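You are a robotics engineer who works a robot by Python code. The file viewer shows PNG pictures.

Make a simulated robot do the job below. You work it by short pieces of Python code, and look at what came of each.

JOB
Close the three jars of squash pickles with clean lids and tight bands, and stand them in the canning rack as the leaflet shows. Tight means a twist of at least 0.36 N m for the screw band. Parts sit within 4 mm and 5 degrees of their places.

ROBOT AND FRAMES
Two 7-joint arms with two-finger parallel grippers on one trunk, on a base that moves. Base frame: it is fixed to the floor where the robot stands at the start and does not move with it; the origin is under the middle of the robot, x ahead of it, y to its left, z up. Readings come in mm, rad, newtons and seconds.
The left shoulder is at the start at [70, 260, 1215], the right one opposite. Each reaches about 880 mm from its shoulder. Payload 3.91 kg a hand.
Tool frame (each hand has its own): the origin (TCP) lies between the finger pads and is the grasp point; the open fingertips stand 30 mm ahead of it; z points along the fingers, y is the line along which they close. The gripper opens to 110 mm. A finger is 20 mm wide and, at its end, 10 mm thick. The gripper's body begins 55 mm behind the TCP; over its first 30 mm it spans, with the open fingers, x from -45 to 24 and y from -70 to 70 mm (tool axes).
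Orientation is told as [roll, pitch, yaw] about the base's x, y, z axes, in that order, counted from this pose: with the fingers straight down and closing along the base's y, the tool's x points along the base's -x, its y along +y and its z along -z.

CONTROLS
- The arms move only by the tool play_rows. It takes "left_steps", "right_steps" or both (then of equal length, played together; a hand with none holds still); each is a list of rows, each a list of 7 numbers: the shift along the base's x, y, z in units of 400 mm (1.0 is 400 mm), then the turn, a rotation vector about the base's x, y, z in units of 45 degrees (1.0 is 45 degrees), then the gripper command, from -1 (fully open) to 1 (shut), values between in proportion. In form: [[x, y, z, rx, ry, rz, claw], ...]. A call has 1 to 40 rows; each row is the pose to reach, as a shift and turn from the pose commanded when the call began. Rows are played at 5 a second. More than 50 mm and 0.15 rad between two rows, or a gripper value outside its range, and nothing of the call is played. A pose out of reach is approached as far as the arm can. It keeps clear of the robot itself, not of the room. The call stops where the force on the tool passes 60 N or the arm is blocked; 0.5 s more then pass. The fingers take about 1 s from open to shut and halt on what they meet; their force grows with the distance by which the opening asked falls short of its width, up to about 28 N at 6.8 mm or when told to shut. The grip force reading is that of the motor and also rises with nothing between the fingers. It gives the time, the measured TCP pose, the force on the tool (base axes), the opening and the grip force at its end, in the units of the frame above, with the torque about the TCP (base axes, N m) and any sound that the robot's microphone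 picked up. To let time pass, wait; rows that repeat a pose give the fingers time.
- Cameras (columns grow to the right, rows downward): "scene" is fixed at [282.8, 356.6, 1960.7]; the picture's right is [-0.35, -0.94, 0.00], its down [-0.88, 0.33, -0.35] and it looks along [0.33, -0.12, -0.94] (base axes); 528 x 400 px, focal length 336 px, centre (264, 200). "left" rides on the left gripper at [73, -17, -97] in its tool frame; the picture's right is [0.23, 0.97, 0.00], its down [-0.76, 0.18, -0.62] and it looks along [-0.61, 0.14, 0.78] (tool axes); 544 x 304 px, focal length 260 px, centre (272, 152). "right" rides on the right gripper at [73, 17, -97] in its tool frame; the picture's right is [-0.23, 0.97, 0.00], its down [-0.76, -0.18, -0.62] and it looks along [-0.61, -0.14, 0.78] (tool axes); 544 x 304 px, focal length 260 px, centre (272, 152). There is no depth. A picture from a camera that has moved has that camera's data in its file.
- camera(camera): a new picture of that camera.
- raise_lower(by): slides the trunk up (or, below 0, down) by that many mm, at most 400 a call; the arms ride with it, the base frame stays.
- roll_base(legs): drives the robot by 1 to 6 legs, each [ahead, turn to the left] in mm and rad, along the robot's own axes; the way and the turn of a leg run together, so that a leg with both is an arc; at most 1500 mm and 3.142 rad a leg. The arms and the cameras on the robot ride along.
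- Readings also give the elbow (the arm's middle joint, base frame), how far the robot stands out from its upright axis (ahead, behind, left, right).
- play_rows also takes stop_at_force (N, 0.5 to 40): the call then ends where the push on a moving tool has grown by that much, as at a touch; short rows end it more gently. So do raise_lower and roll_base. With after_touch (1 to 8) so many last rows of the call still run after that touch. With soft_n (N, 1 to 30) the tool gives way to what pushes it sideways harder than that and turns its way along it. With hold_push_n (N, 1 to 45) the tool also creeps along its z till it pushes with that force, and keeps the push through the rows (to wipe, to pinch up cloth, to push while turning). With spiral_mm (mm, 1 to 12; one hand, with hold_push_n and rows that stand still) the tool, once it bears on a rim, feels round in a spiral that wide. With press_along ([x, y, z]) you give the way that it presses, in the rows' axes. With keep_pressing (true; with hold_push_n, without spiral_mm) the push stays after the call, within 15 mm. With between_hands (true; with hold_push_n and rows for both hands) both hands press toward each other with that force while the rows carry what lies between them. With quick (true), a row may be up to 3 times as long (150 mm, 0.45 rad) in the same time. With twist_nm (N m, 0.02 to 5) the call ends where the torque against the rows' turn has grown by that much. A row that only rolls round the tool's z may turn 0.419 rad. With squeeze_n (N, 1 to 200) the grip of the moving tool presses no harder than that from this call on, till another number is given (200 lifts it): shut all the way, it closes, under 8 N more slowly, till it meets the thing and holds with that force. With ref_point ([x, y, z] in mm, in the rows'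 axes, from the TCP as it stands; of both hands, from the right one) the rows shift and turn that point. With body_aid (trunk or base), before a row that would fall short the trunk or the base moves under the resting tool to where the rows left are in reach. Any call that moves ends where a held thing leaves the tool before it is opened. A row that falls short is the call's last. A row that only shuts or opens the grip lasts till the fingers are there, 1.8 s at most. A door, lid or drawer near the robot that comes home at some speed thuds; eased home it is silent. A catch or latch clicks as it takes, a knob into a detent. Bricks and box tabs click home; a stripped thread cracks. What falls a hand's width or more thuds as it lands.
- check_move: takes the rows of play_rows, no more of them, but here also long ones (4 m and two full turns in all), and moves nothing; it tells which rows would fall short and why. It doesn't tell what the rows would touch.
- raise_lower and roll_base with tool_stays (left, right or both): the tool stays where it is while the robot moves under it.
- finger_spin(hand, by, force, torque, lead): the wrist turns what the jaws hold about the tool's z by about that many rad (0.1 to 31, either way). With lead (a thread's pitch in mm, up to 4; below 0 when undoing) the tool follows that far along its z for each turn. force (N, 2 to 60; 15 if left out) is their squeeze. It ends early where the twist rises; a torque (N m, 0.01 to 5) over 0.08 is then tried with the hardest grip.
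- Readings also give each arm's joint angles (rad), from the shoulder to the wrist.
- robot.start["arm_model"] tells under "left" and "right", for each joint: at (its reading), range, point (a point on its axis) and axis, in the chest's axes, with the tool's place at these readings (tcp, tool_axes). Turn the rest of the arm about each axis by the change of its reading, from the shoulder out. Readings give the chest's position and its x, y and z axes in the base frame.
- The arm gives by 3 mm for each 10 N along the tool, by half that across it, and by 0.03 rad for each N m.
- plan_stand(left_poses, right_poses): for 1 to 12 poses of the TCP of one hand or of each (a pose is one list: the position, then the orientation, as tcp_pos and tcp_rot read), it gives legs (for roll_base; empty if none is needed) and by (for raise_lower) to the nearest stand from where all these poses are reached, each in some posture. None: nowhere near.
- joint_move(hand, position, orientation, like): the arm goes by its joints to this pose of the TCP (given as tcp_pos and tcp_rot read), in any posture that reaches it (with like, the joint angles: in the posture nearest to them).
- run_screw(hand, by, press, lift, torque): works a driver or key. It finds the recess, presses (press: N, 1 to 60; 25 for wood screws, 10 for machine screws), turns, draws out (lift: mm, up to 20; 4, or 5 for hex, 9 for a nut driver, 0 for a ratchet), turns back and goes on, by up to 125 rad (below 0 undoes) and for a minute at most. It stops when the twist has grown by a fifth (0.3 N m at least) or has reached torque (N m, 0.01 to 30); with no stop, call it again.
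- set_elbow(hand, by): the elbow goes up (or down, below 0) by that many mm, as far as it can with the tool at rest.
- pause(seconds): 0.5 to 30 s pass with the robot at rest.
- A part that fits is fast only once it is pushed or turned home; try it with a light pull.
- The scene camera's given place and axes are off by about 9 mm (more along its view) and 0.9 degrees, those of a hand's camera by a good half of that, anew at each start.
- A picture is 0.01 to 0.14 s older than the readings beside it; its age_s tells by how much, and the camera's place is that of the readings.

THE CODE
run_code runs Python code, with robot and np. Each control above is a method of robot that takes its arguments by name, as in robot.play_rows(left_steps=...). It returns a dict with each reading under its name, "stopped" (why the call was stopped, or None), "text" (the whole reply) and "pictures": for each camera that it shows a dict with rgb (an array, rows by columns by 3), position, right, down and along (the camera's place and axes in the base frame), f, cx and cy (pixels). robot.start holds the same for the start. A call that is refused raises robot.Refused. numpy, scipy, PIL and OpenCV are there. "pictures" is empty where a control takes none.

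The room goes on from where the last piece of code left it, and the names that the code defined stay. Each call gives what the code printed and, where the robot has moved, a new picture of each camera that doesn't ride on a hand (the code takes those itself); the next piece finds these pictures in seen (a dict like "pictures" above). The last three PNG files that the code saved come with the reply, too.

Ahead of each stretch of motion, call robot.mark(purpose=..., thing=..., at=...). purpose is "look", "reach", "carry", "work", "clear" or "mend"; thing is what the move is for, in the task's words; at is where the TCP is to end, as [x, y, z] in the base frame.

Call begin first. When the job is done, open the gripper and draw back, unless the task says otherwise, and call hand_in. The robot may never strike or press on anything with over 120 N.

Request:
begin()

```text
The code runs in /workdir/runs/start0.
clock: 0.0
left_tcp_pos: [437.6, 442.3, 1094.5]
left_tcp_rot: [-0.002, 0.0, 0.0]
left_wrist_force: [-0.5, 0.0, 0.9]
left_wrist_torque: [0.03, -0.01, 0.02]
left_gripper_width: 109.9
left_grasp_force: 0.1
left_joint angles: [-0.471, 2.353, 0.34, 2.014, -1.016, 0.494, 2.48]
left_elbow: [219.1, 523.0, 1447.4]
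right_tcp_pos: [315.7, -27.8, 1179.4]
right_tcp_rot: [0.0, -0.001, -0.003]
right_wrist_force: [0.6, -0.3, -0.2]
right_wrist_torque: [-0.01, 0.02, -0.02]
right_gripper_width: 109.7
right_grasp_force: 0.1
right_joint angles: [2.197, 0.105, -1.344, 2.176, -1.4, 0.665, -2.506]
right_elbow: [372.8, -270.3, 1442.8]
trunk travel left (down, up): [-725.0, 215.0]
robot x, y, heading: [-0.8, -1.7, 0.0]
stands out: [492.0, 284.0, 605.0, 345.0]
chest position: [0.9, 1.3, 1214.5]
chest axes: [[1.0, 0.0, -0.0001], [0.0, 1.0, -0.0002], [0.0001, 0.0002, 1.0]]
at 0 s; pictures: scene
```

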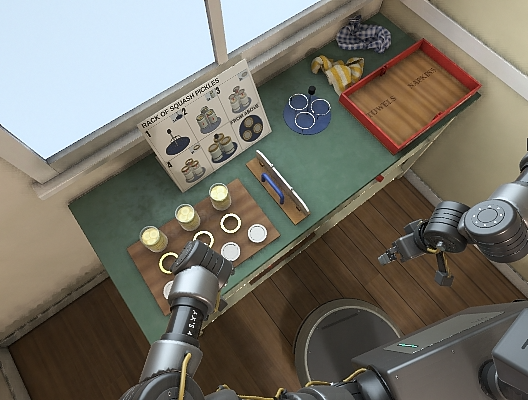

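```python
import numpy as np, cv2
from PIL import Image
print(robot.start.keys())
def save(p,name,s=2,crop=None):
    im=Image.fromarray(p['rgb'].astype(np.uint8))
    if crop: im=im.crop(crop)
    im=im.resize((int(im.width*s),int(im.height*s)),Image.LANCZOS); im.save(name)
P={}
for c in ['scene','left','right']:
    r=robot.camera(camera=c); p=r['pictures'][c]; P[c]=p
    print(c,{k:v for k,v in p.items() if k!='rgb'})
save(P['scene'],'s.png',3); save(P['left'],'l.png',2); save(P['right'],'r.png',2)
print(robot.start['arm_model'])
print(r)
```

```text
dict_keys(['stopped', 'text', 'clock', 'left_tcp_pos', 'left_tcp_rot', 'left_wrist_force', 'left_wrist_torque', 'left_gripper_width', 'left_grasp_force', 'left_joint angles', 'left_elbow', 'right_tcp_pos', 'right_tcp_rot', 'right_wrist_force', 'right_wrist_torque', 'right_gripper_width', 'right_grasp_force', 'right_joint angles', 'right_elbow', 'trunk travel left (down, up)', 'robot x, y, heading', 'stands out', 'chest position', 'chest axes', 'pictures', 'arm_model'])
scene {'position': array([ 282.8,  356.6, 1960.7]), 'right': array([-0.3468, -0.9379,  0.    ]), 'down': array([-0.8792,  0.3251, -0.3482]), 'along': array([ 0.3266, -0.1208, -0.9374]), 'f': 335.6, 'cx': 264.0, 'cy': 200.0, 'age_s': 0.037}
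left {'position': array([ 365.5,  424. , 1192.3]), 'right': array([-2.280e-01,  9.737e-01,  4.000e-04]), 'down': array([0.7612, 0.178 , 0.6236]), 'along': array([ 0.6071,  0.1425, -0.7817]), 'f': 260.2, 'cx': 272.0, 'cy': 152.0, 'age_s': 0.04}
right {'position': array([ 241.3,  -11.3, 1278.3]), 'right': array([2.279e-01, 9.737e-01, 3.000e-04]), 'down': array([ 0.7607, -0.1783,  0.6241]), 'along': array([ 0.6077, -0.1421, -0.7813]), 'f': 260.2, 'cx': 272.0, 'cy': 152.0, 'age_s': 0.035}
{'left': {'at': [-0.47054, 2.35201, 0.34069, 2.01376, -1.01543, 0.49428, 2.48011], 'range': [[-1.15192, 2.96706], [-0.40143, 2.56563], [-2.56563, 2.56563], [0.03491, 2.51327], [-1.46608, 1.46608], [-2.00713, 2.00713], [-3.00197, 3.00197]], 'point': [[69.8, 187.6, 0.1], [69.8, 259.9, 0.1], [106.1, 340.5, 71.4], [220.0, 521.3, 231.0], [408.5, 418.1, 138.0], [437.5, 440.7, 69.8], [437.5, 440.7, 14.8]], 'axis': [[0.0, -1.0, -0.0002], [0.8913, 0.0001, -0.4533], [-0.3192, -0.71, -0.6277], [-0.0056, 0.6638, -0.7479], [-0.6946, -0.5406, -0.4747], [-0.6142, 0.7891, -0.0001], [-0.0002, -0.0001, 1.0]], 'slides': [False, False, False, False, False, False, False], 'tcp': [437.6, 440.7, -120.2], 'tool_axes': [[-1.0, 0.0001, -0.0002], [0.0001, 1.0, 0.0001], [0.0002, 0.0001, -1.0]]}, 'right': {'at': [2.19772, 0.10437, -1.34478, 2.17712, -1.39906, 0.66445, -2.50542], 'range': [[-1.15192, 2.96706], [-0.40143, 2.56563], [-2.56563, 2.56563], [0.03491, 2.51327], [-1.46608, 1.46608], [-2.00713, 2.00713], [-3.00197, 3.00197]], 'point': [[69.8, -188.0, 0.0], [69.8, -260.4, 0.0], [161.2, -272.2, 66.3], [373.0, -269.8, 228.3], [276.8, -56.7, 216.3], [315.3, -28.3, 155.3], [315.3, -28.3, 100.3]], 'axis': [[0.0, -1.0, -0.0002], [0.5868, 0.0001, -0.8097], [0.8053, -0.1043, 0.5836], [-0.5908, -0.2231, 0.7754], [0.6336,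 0.4666, 0.6171], [-0.5931, 0.8052, 0.0001], [0.0004, 0.0004, -1.0]], 'slides': [False, False, False, False, False, False, False], 'tcp': [315.4, -28.3, -34.7], 'tool_axes': [[-1.0, 0.0013, -0.0004], [0.0013, 1.0, 0.0004], [0.0004, 0.0004, -1.0]]}}
{'stopped': None, 'text': 'taken', 'taken': '', 'pictures': {'right': {'position': array([ 241.3,  -11.3, 1278.3]), 'right': array([2.279e-01, 9.737e-01, 3.000e-04]), 'down': array([ 0.7607, -0.1783,  0.6241]), 'along': array([ 0.6077, -0.1421, -0.7813]), 'f': 260.2, 'cx': 272.0, 'cy': 152.0, 'age_s': 0.035, 'rgb': array([[[147, 124,  88],
        [148, 125,  90],
        [148, 126,  90],
        ...,
        [105,  87,  58],
        [103,  85,  56],
        [103,  84,  55]],

       [[148, 126,  89],
        [151, 128,  92],
        [151, 128,  92],
        ...,
        [105,  87,  58],
        [105,  86,  58],
        [103,  85,  56]],

       [[152, 130,  93],
        [152, 129,  92],
        [154, 131,  94],
        ...,
        [106,  88,  58],
        [105,  88,  58],
        [105,  87,  58]],

       ...,

       [[177, 159, 132],
        [207, 191, 164],
        [212, 196, 172],
        ...,
        [ 41,  33,  27],
        [ 41,  34,  27],
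        [ 40,  34,  26]],

       [[164, 148, 118],
        [172, 156, 127],
        [175, 159, 131],
        ...,
        [ 43,  35,  28],
        [ 43,  35,  28],
        [ 44,  36,  29]],

       [[177, 160, 130],
        [173, 158, 127],
        [169, 153, 123],
        ...,
        [ 45,  37,  30],
        [ 46,  37,  30],
        [ 46,  37,  30]]], shape=(304, 544, 3), dtype=uint8)}}}
at 0 s; pictures: s.png, l.png, r.png
```

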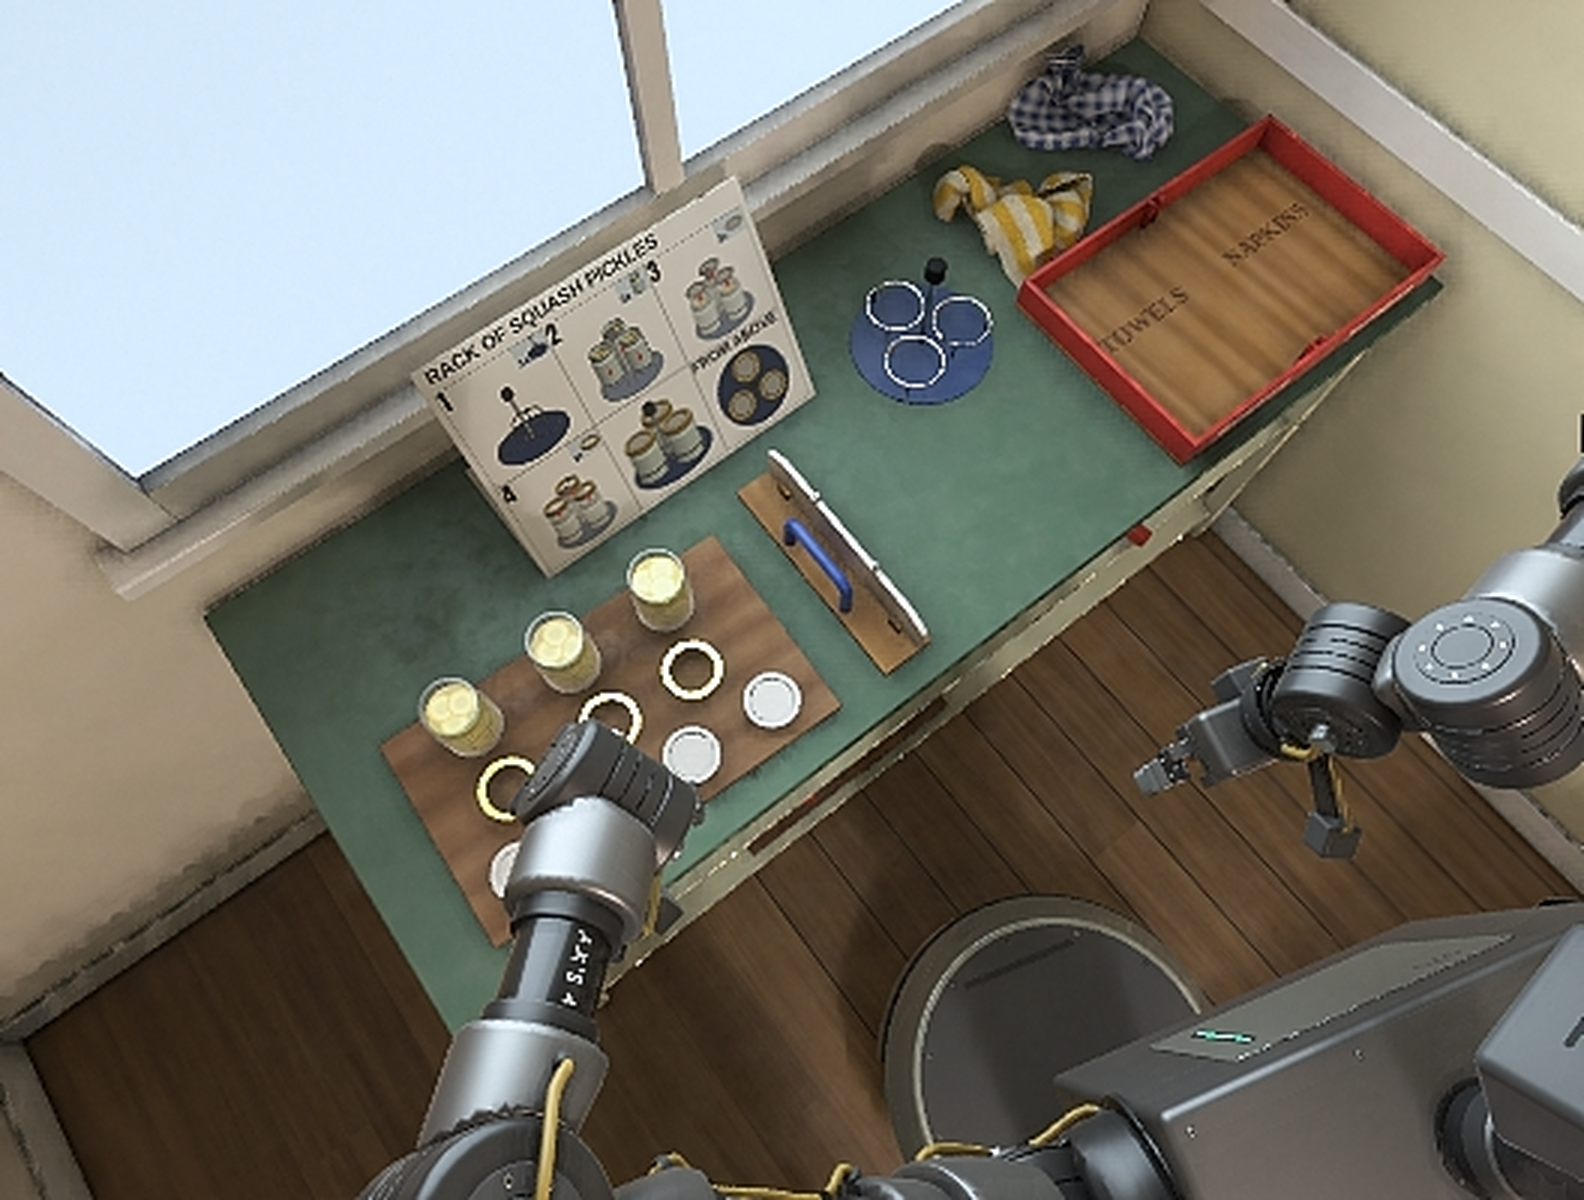

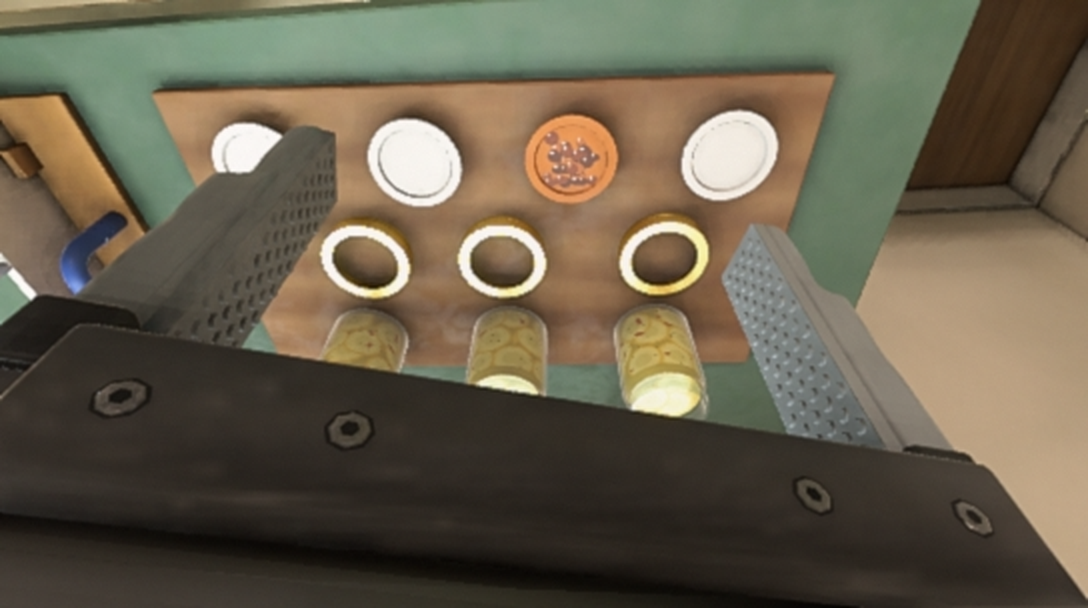

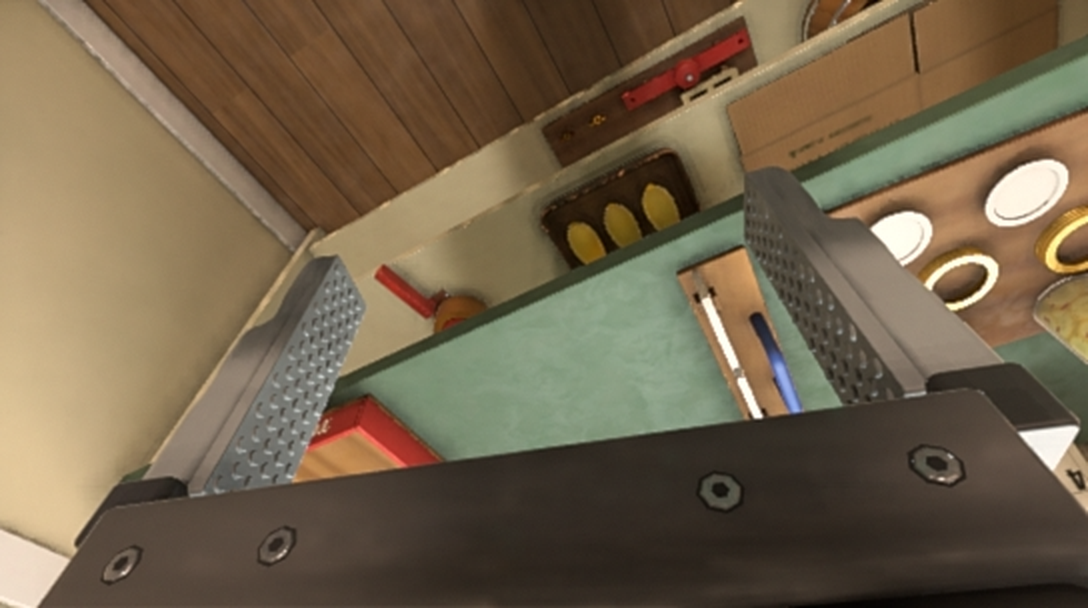

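```python
def avg(c,n=6):
    ps=[robot.camera(camera=c)['pictures'][c] for i in range(n)]
    p=dict(ps[-1]); p['rgb']=np.mean([q['rgb'].astype(float) for q in ps],0).round().astype(np.uint8); return p
S0=avg('scene',10)
L0=avg('left',6);R0=avg('right',4)
save(S0,'a.png',9,(130,50,280,200))
save(S0,'b.png',10,(235,70,345,235))
src=np.float32([[411/3,372/3],[737/3,177/3],[817/3,396/3],[547/3,577/3]])
H=cv2.getPerspectiveTransform(src-0.5,np.float32([[0,0],[1400,0],[1400,1000],[0,1000]]))
Image.fromarray(cv2.warpPerspective(S0['rgb'],H,(1400,1000),flags=cv2.INTER_CUBIC)).save('c.png')
```

```text
at 0 s; pictures: a.png, b.png, c.png
```

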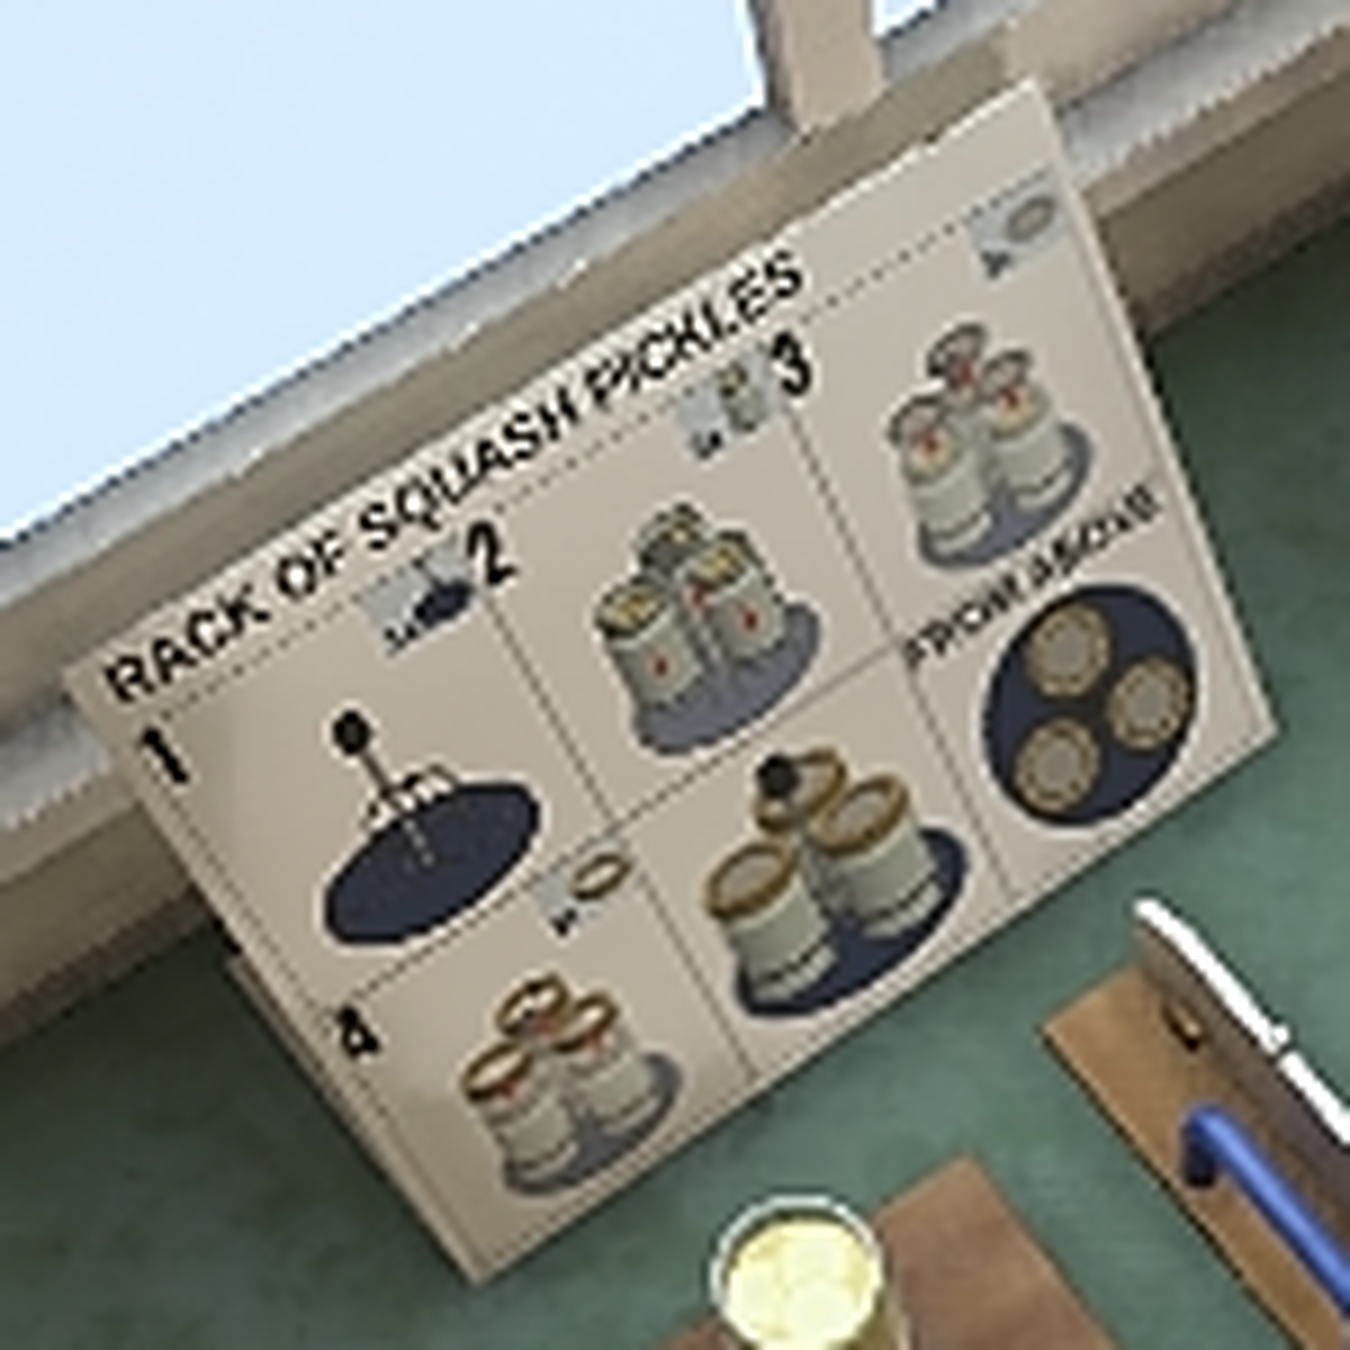

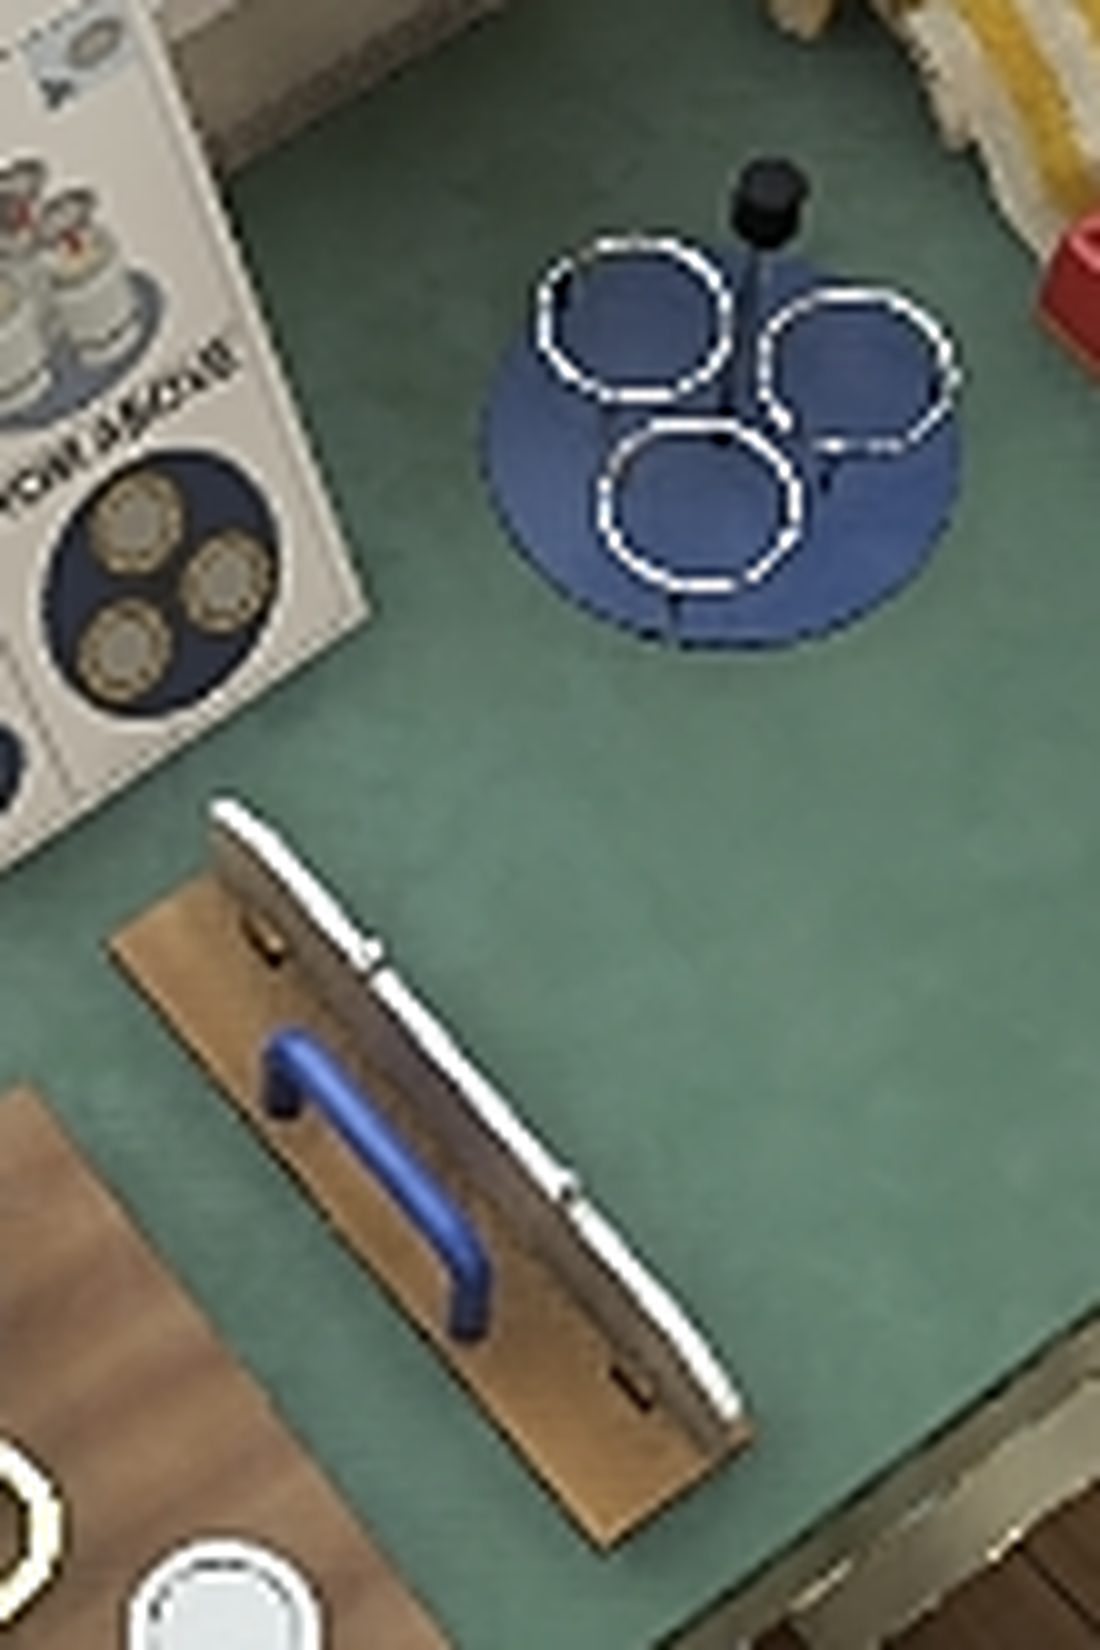

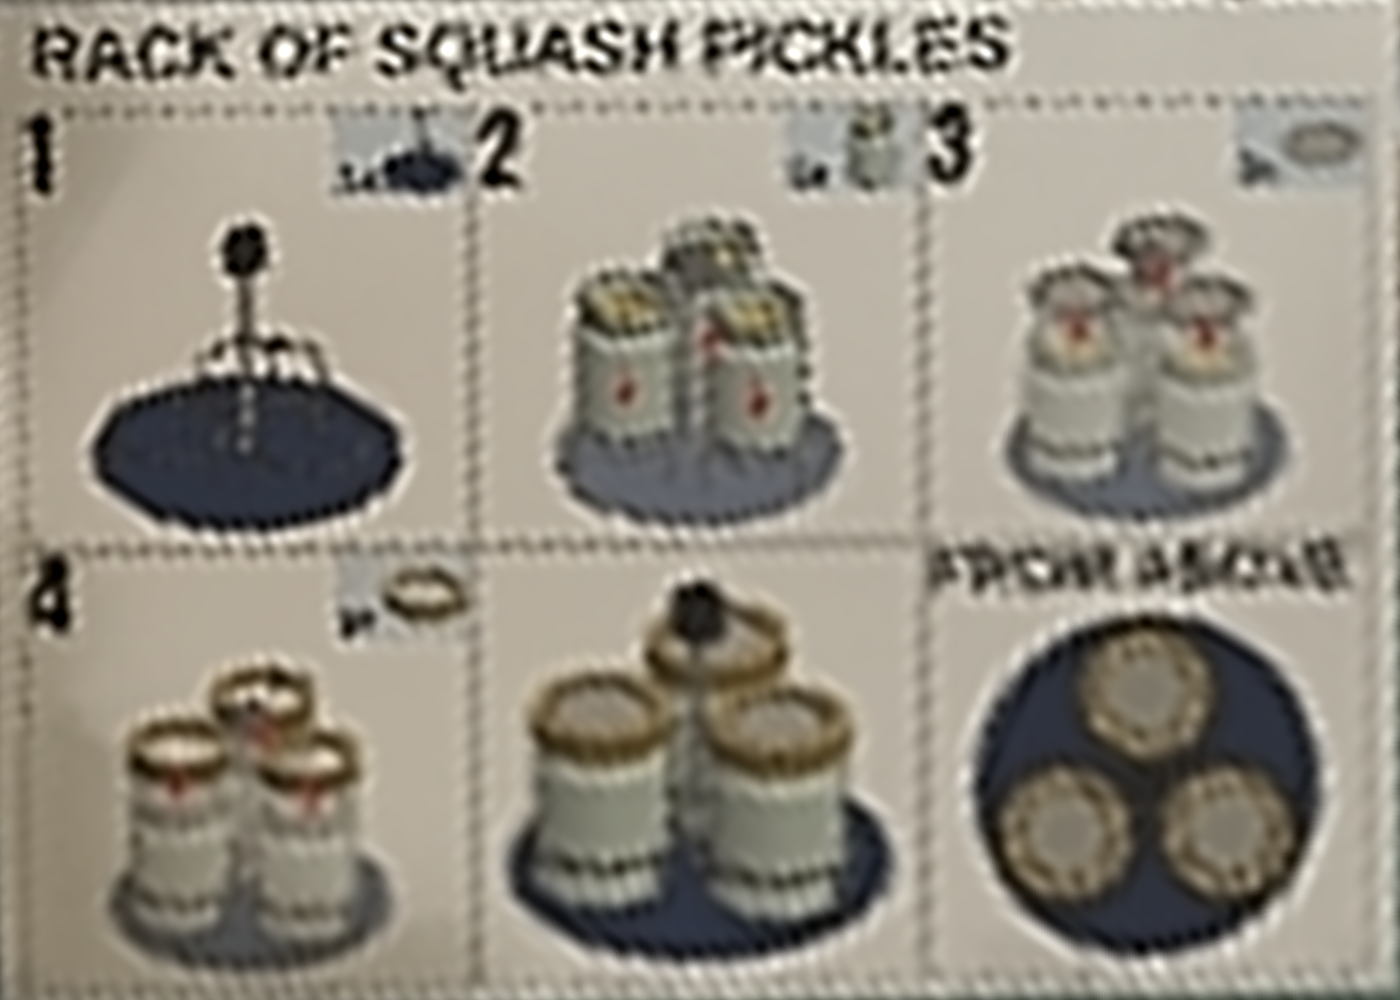

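```python
def ray(p,u,v):
    d=p['along']+p['right']*(u-p['cx'])/p['f']+p['down']*(v-p['cy'])/p['f']; return np.array(p['position'],float),d/np.linalg.norm(d)
def onz(p,u,v,z):
    o,d=ray(p,u,v); return o+d*(z-o[2])/d[2]
def proj(p,X):
    X=np.asarray(X,float)-p['position']; z=X@p['along']
    return np.stack([p['cx']+p['f']*(X@p['right'])/z,p['cy']+p['f']*(X@p['down'])/z],-1)
def tri(obs):
    A=np.zeros((3,3));b=np.zeros(3)
    for p,u,v in obs:
        o,d=ray(p,u,v);M=np.eye(3)-np.outer(d,d);A+=M;b+=M@o
    X=np.linalg.solve(A,b)
    return X.round(1),[round(float(np.linalg.norm(np.cross(X-ray(p,u,v)[0],ray(p,u,v)[1]))),1) for p,u,v in obs]
print('board near right',tri([(S0,840/3,708/3),(L0,153/2,92/2)]))
print('board near left',tri([(S0,497/3,945/3),(L0,834/2,73/2)]))
print('board far left',tri([(S0,381/3,746/3),(L0,748/2,360/2)]))
print('lid R',tri([(S0,772/3,700/3),(R0,893/2,240/2)]))
print('lid 2',tri([(S0,691/3,755/3),(L0,414/2,162/2),(R0,1027/2,192/2)]))
print('band R',tri([(S0,692/3,669/3),(L0,366/2,261/2),(R0,960/2,281/2)]))
print('jar L',tri([(S0,450/3,708/3),(L0,665/2,398/2)]))
save(L0,'a.png',5,(70,30,420,220))
save(S0,'b.png',9,(120,170,290,320))
save(R0,'c.png',6,(320,60,544,240))
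```

```text
board near right (array([525. , 205.9, 848.6]), [4.3, 4.3])
board near left (array([420. , 647.7, 801.7]), [2.0, 2.0])
board far left (array([679.8, 712.8, 815.5]), [3.0, 3.0])
lid R (array([576.9, 269.3, 833.9]), [10.4, 10.4])
lid 2 (array([541.9, 373.3, 840.9]), [10.4, 8.7, 11.9])
band R (array([637.9, 340.4, 839.1]), [10.6, 8.2, 12.2])
jar L (array([666.8, 605.2, 898.5]), [5.6, 5.6])
at 0 s; pictures: a.png, b.png, c.png
```

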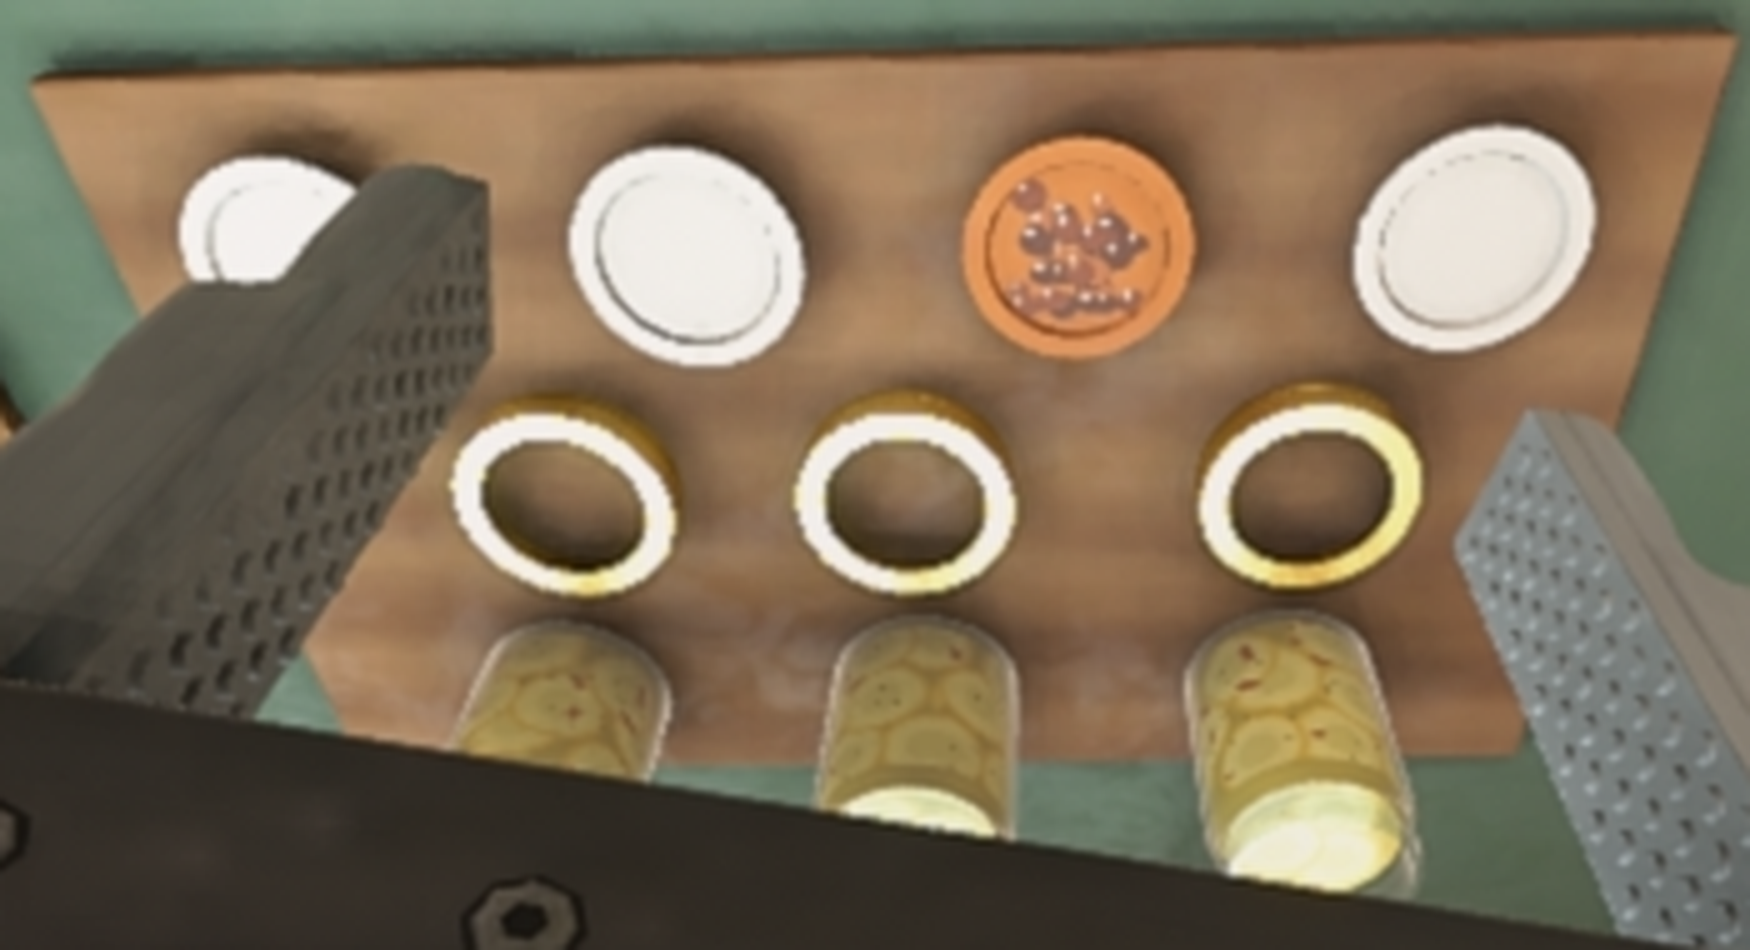

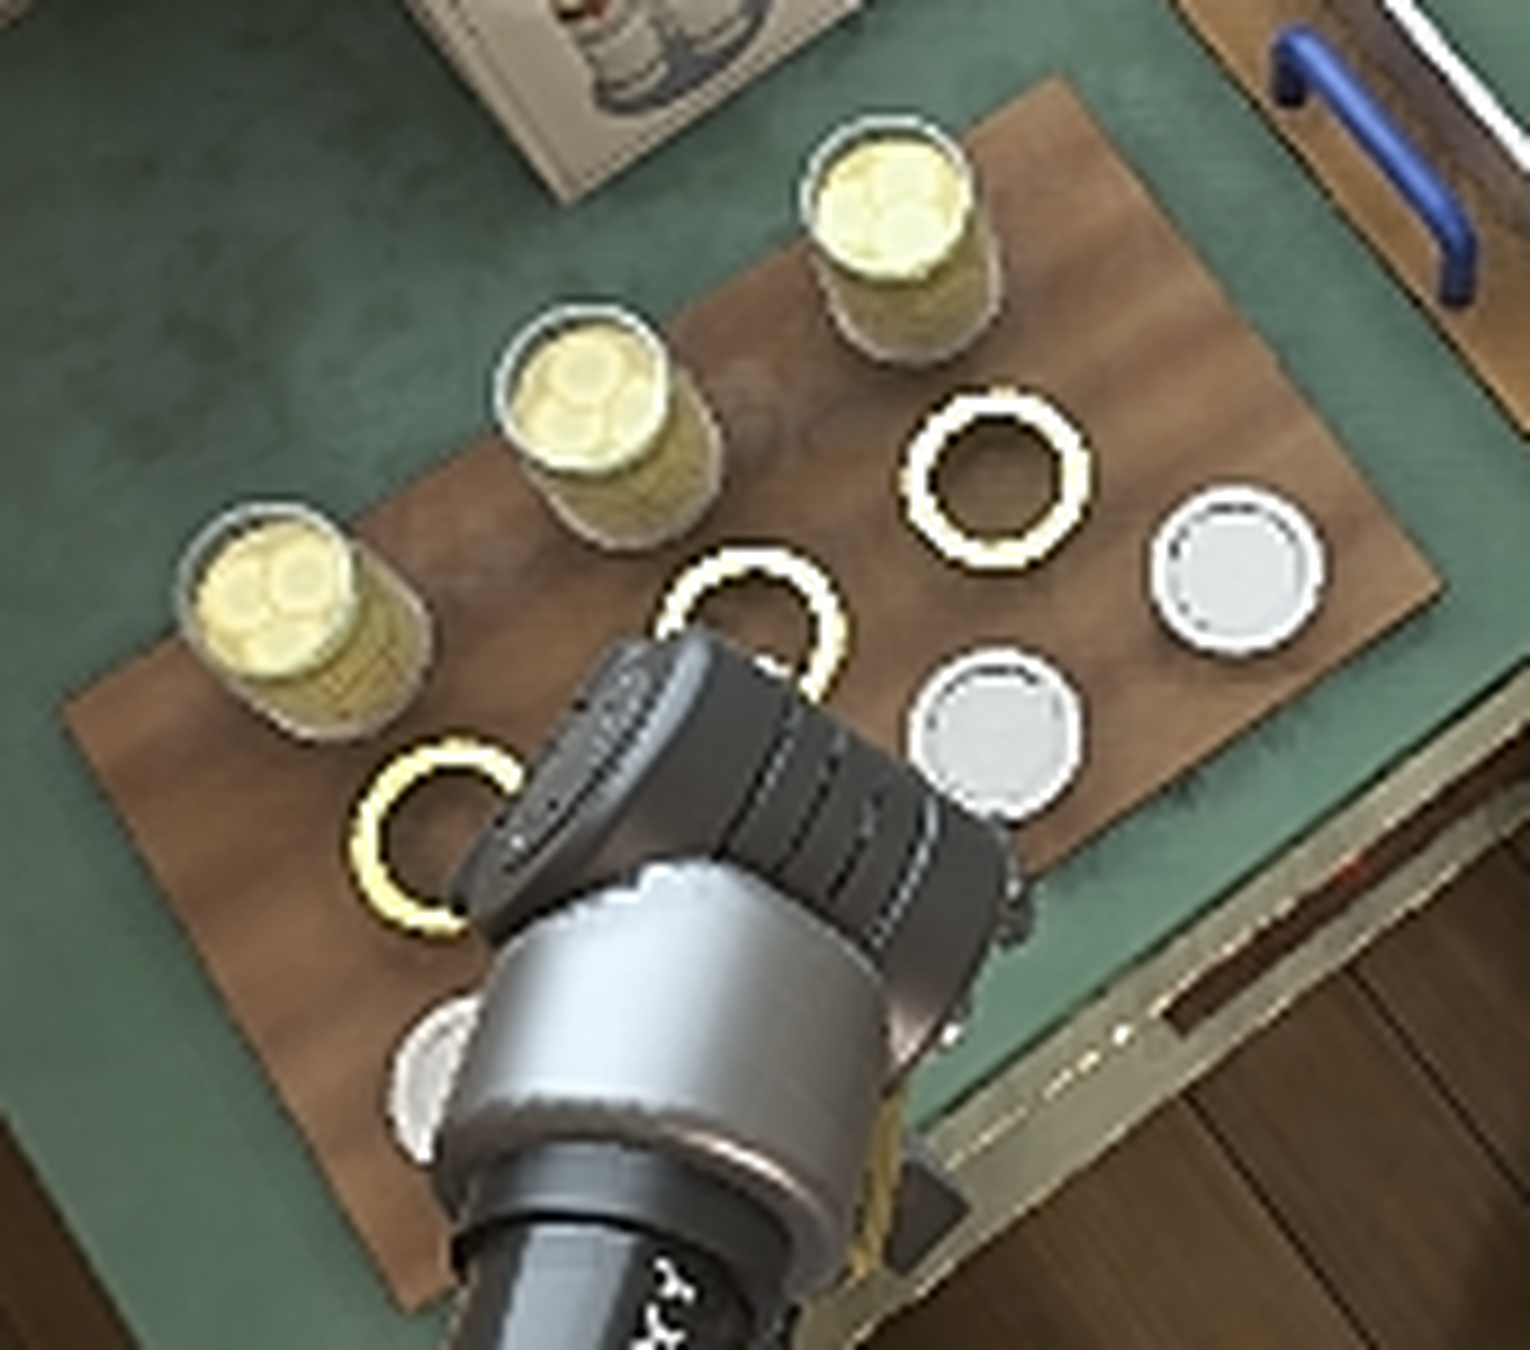

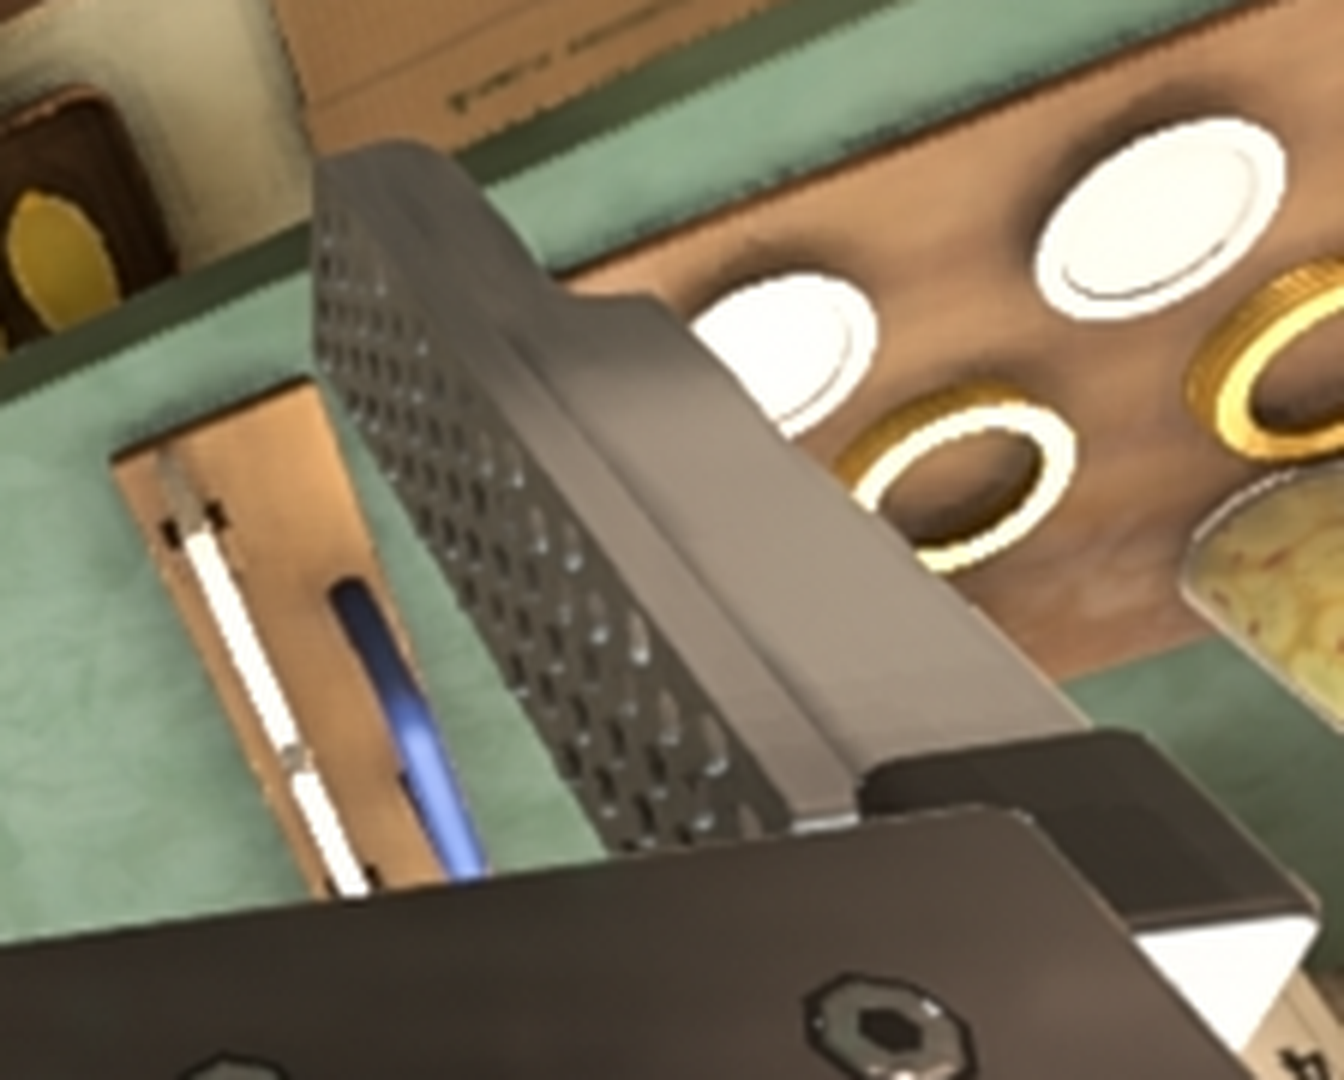

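```python
def topview(p,z,x0,x1,y0,y1,res=1.0,grid=50):
    xs=np.arange(x1,x0,-res);ys=np.arange(y1,y0,-res)
    Y,X=np.meshgrid(ys,xs)
    W=np.stack([X,Y,np.full_like(X,z)],-1)
    uv=proj(p,W.reshape(-1,3)).reshape(*X.shape,2).astype(np.float32)-0.5
    im=cv2.remap(p['rgb'],uv[...,0],uv[...,1],cv2.INTER_CUBIC).copy()
    if grid:
        ov=im.copy()
        for x in np.arange(np.ceil(x0/grid)*grid,x1,grid):
            r=int(round((x1-x)/res));cv2.line(ov,(0,r),(im.shape[1],r),(255,0,255),1);cv2.putText(im,str(int(x)),(2,r-2),0,0.45,(255,255,0),1);cv2.putText(ov,str(int(x)),(2,r-2),0,0.45,(255,255,0),1)
        for y in np.arange(np.ceil(y0/grid)*grid,y1,grid):
            c=int(round((y1-y)/res));cv2.line(ov,(c,0),(c,im.shape[0]),(255,0,255),1);cv2.putText(im,str(int(y)),(c+2,12),0,0.45,(255,255,0),1);cv2.putText(ov,str(int(y)),(c+2,12),0,0.45,(255,255,0),1)
        im=(0.65*im+0.35*ov).astype(np.uint8)
    return im
Image.fromarray(topview(S0,820,300,1200,-700,850,1.0,100)).save('a.png')
Image.fromarray(topview(L0,820,350,900,100,800,0.5,50)).save('b.png')
Image.fromarray(topview(R0,820,350,900,-100,600,0.5,50)).save('c.png')
```

```text
at 0 s; pictures: a.png, b.png, c.png
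```

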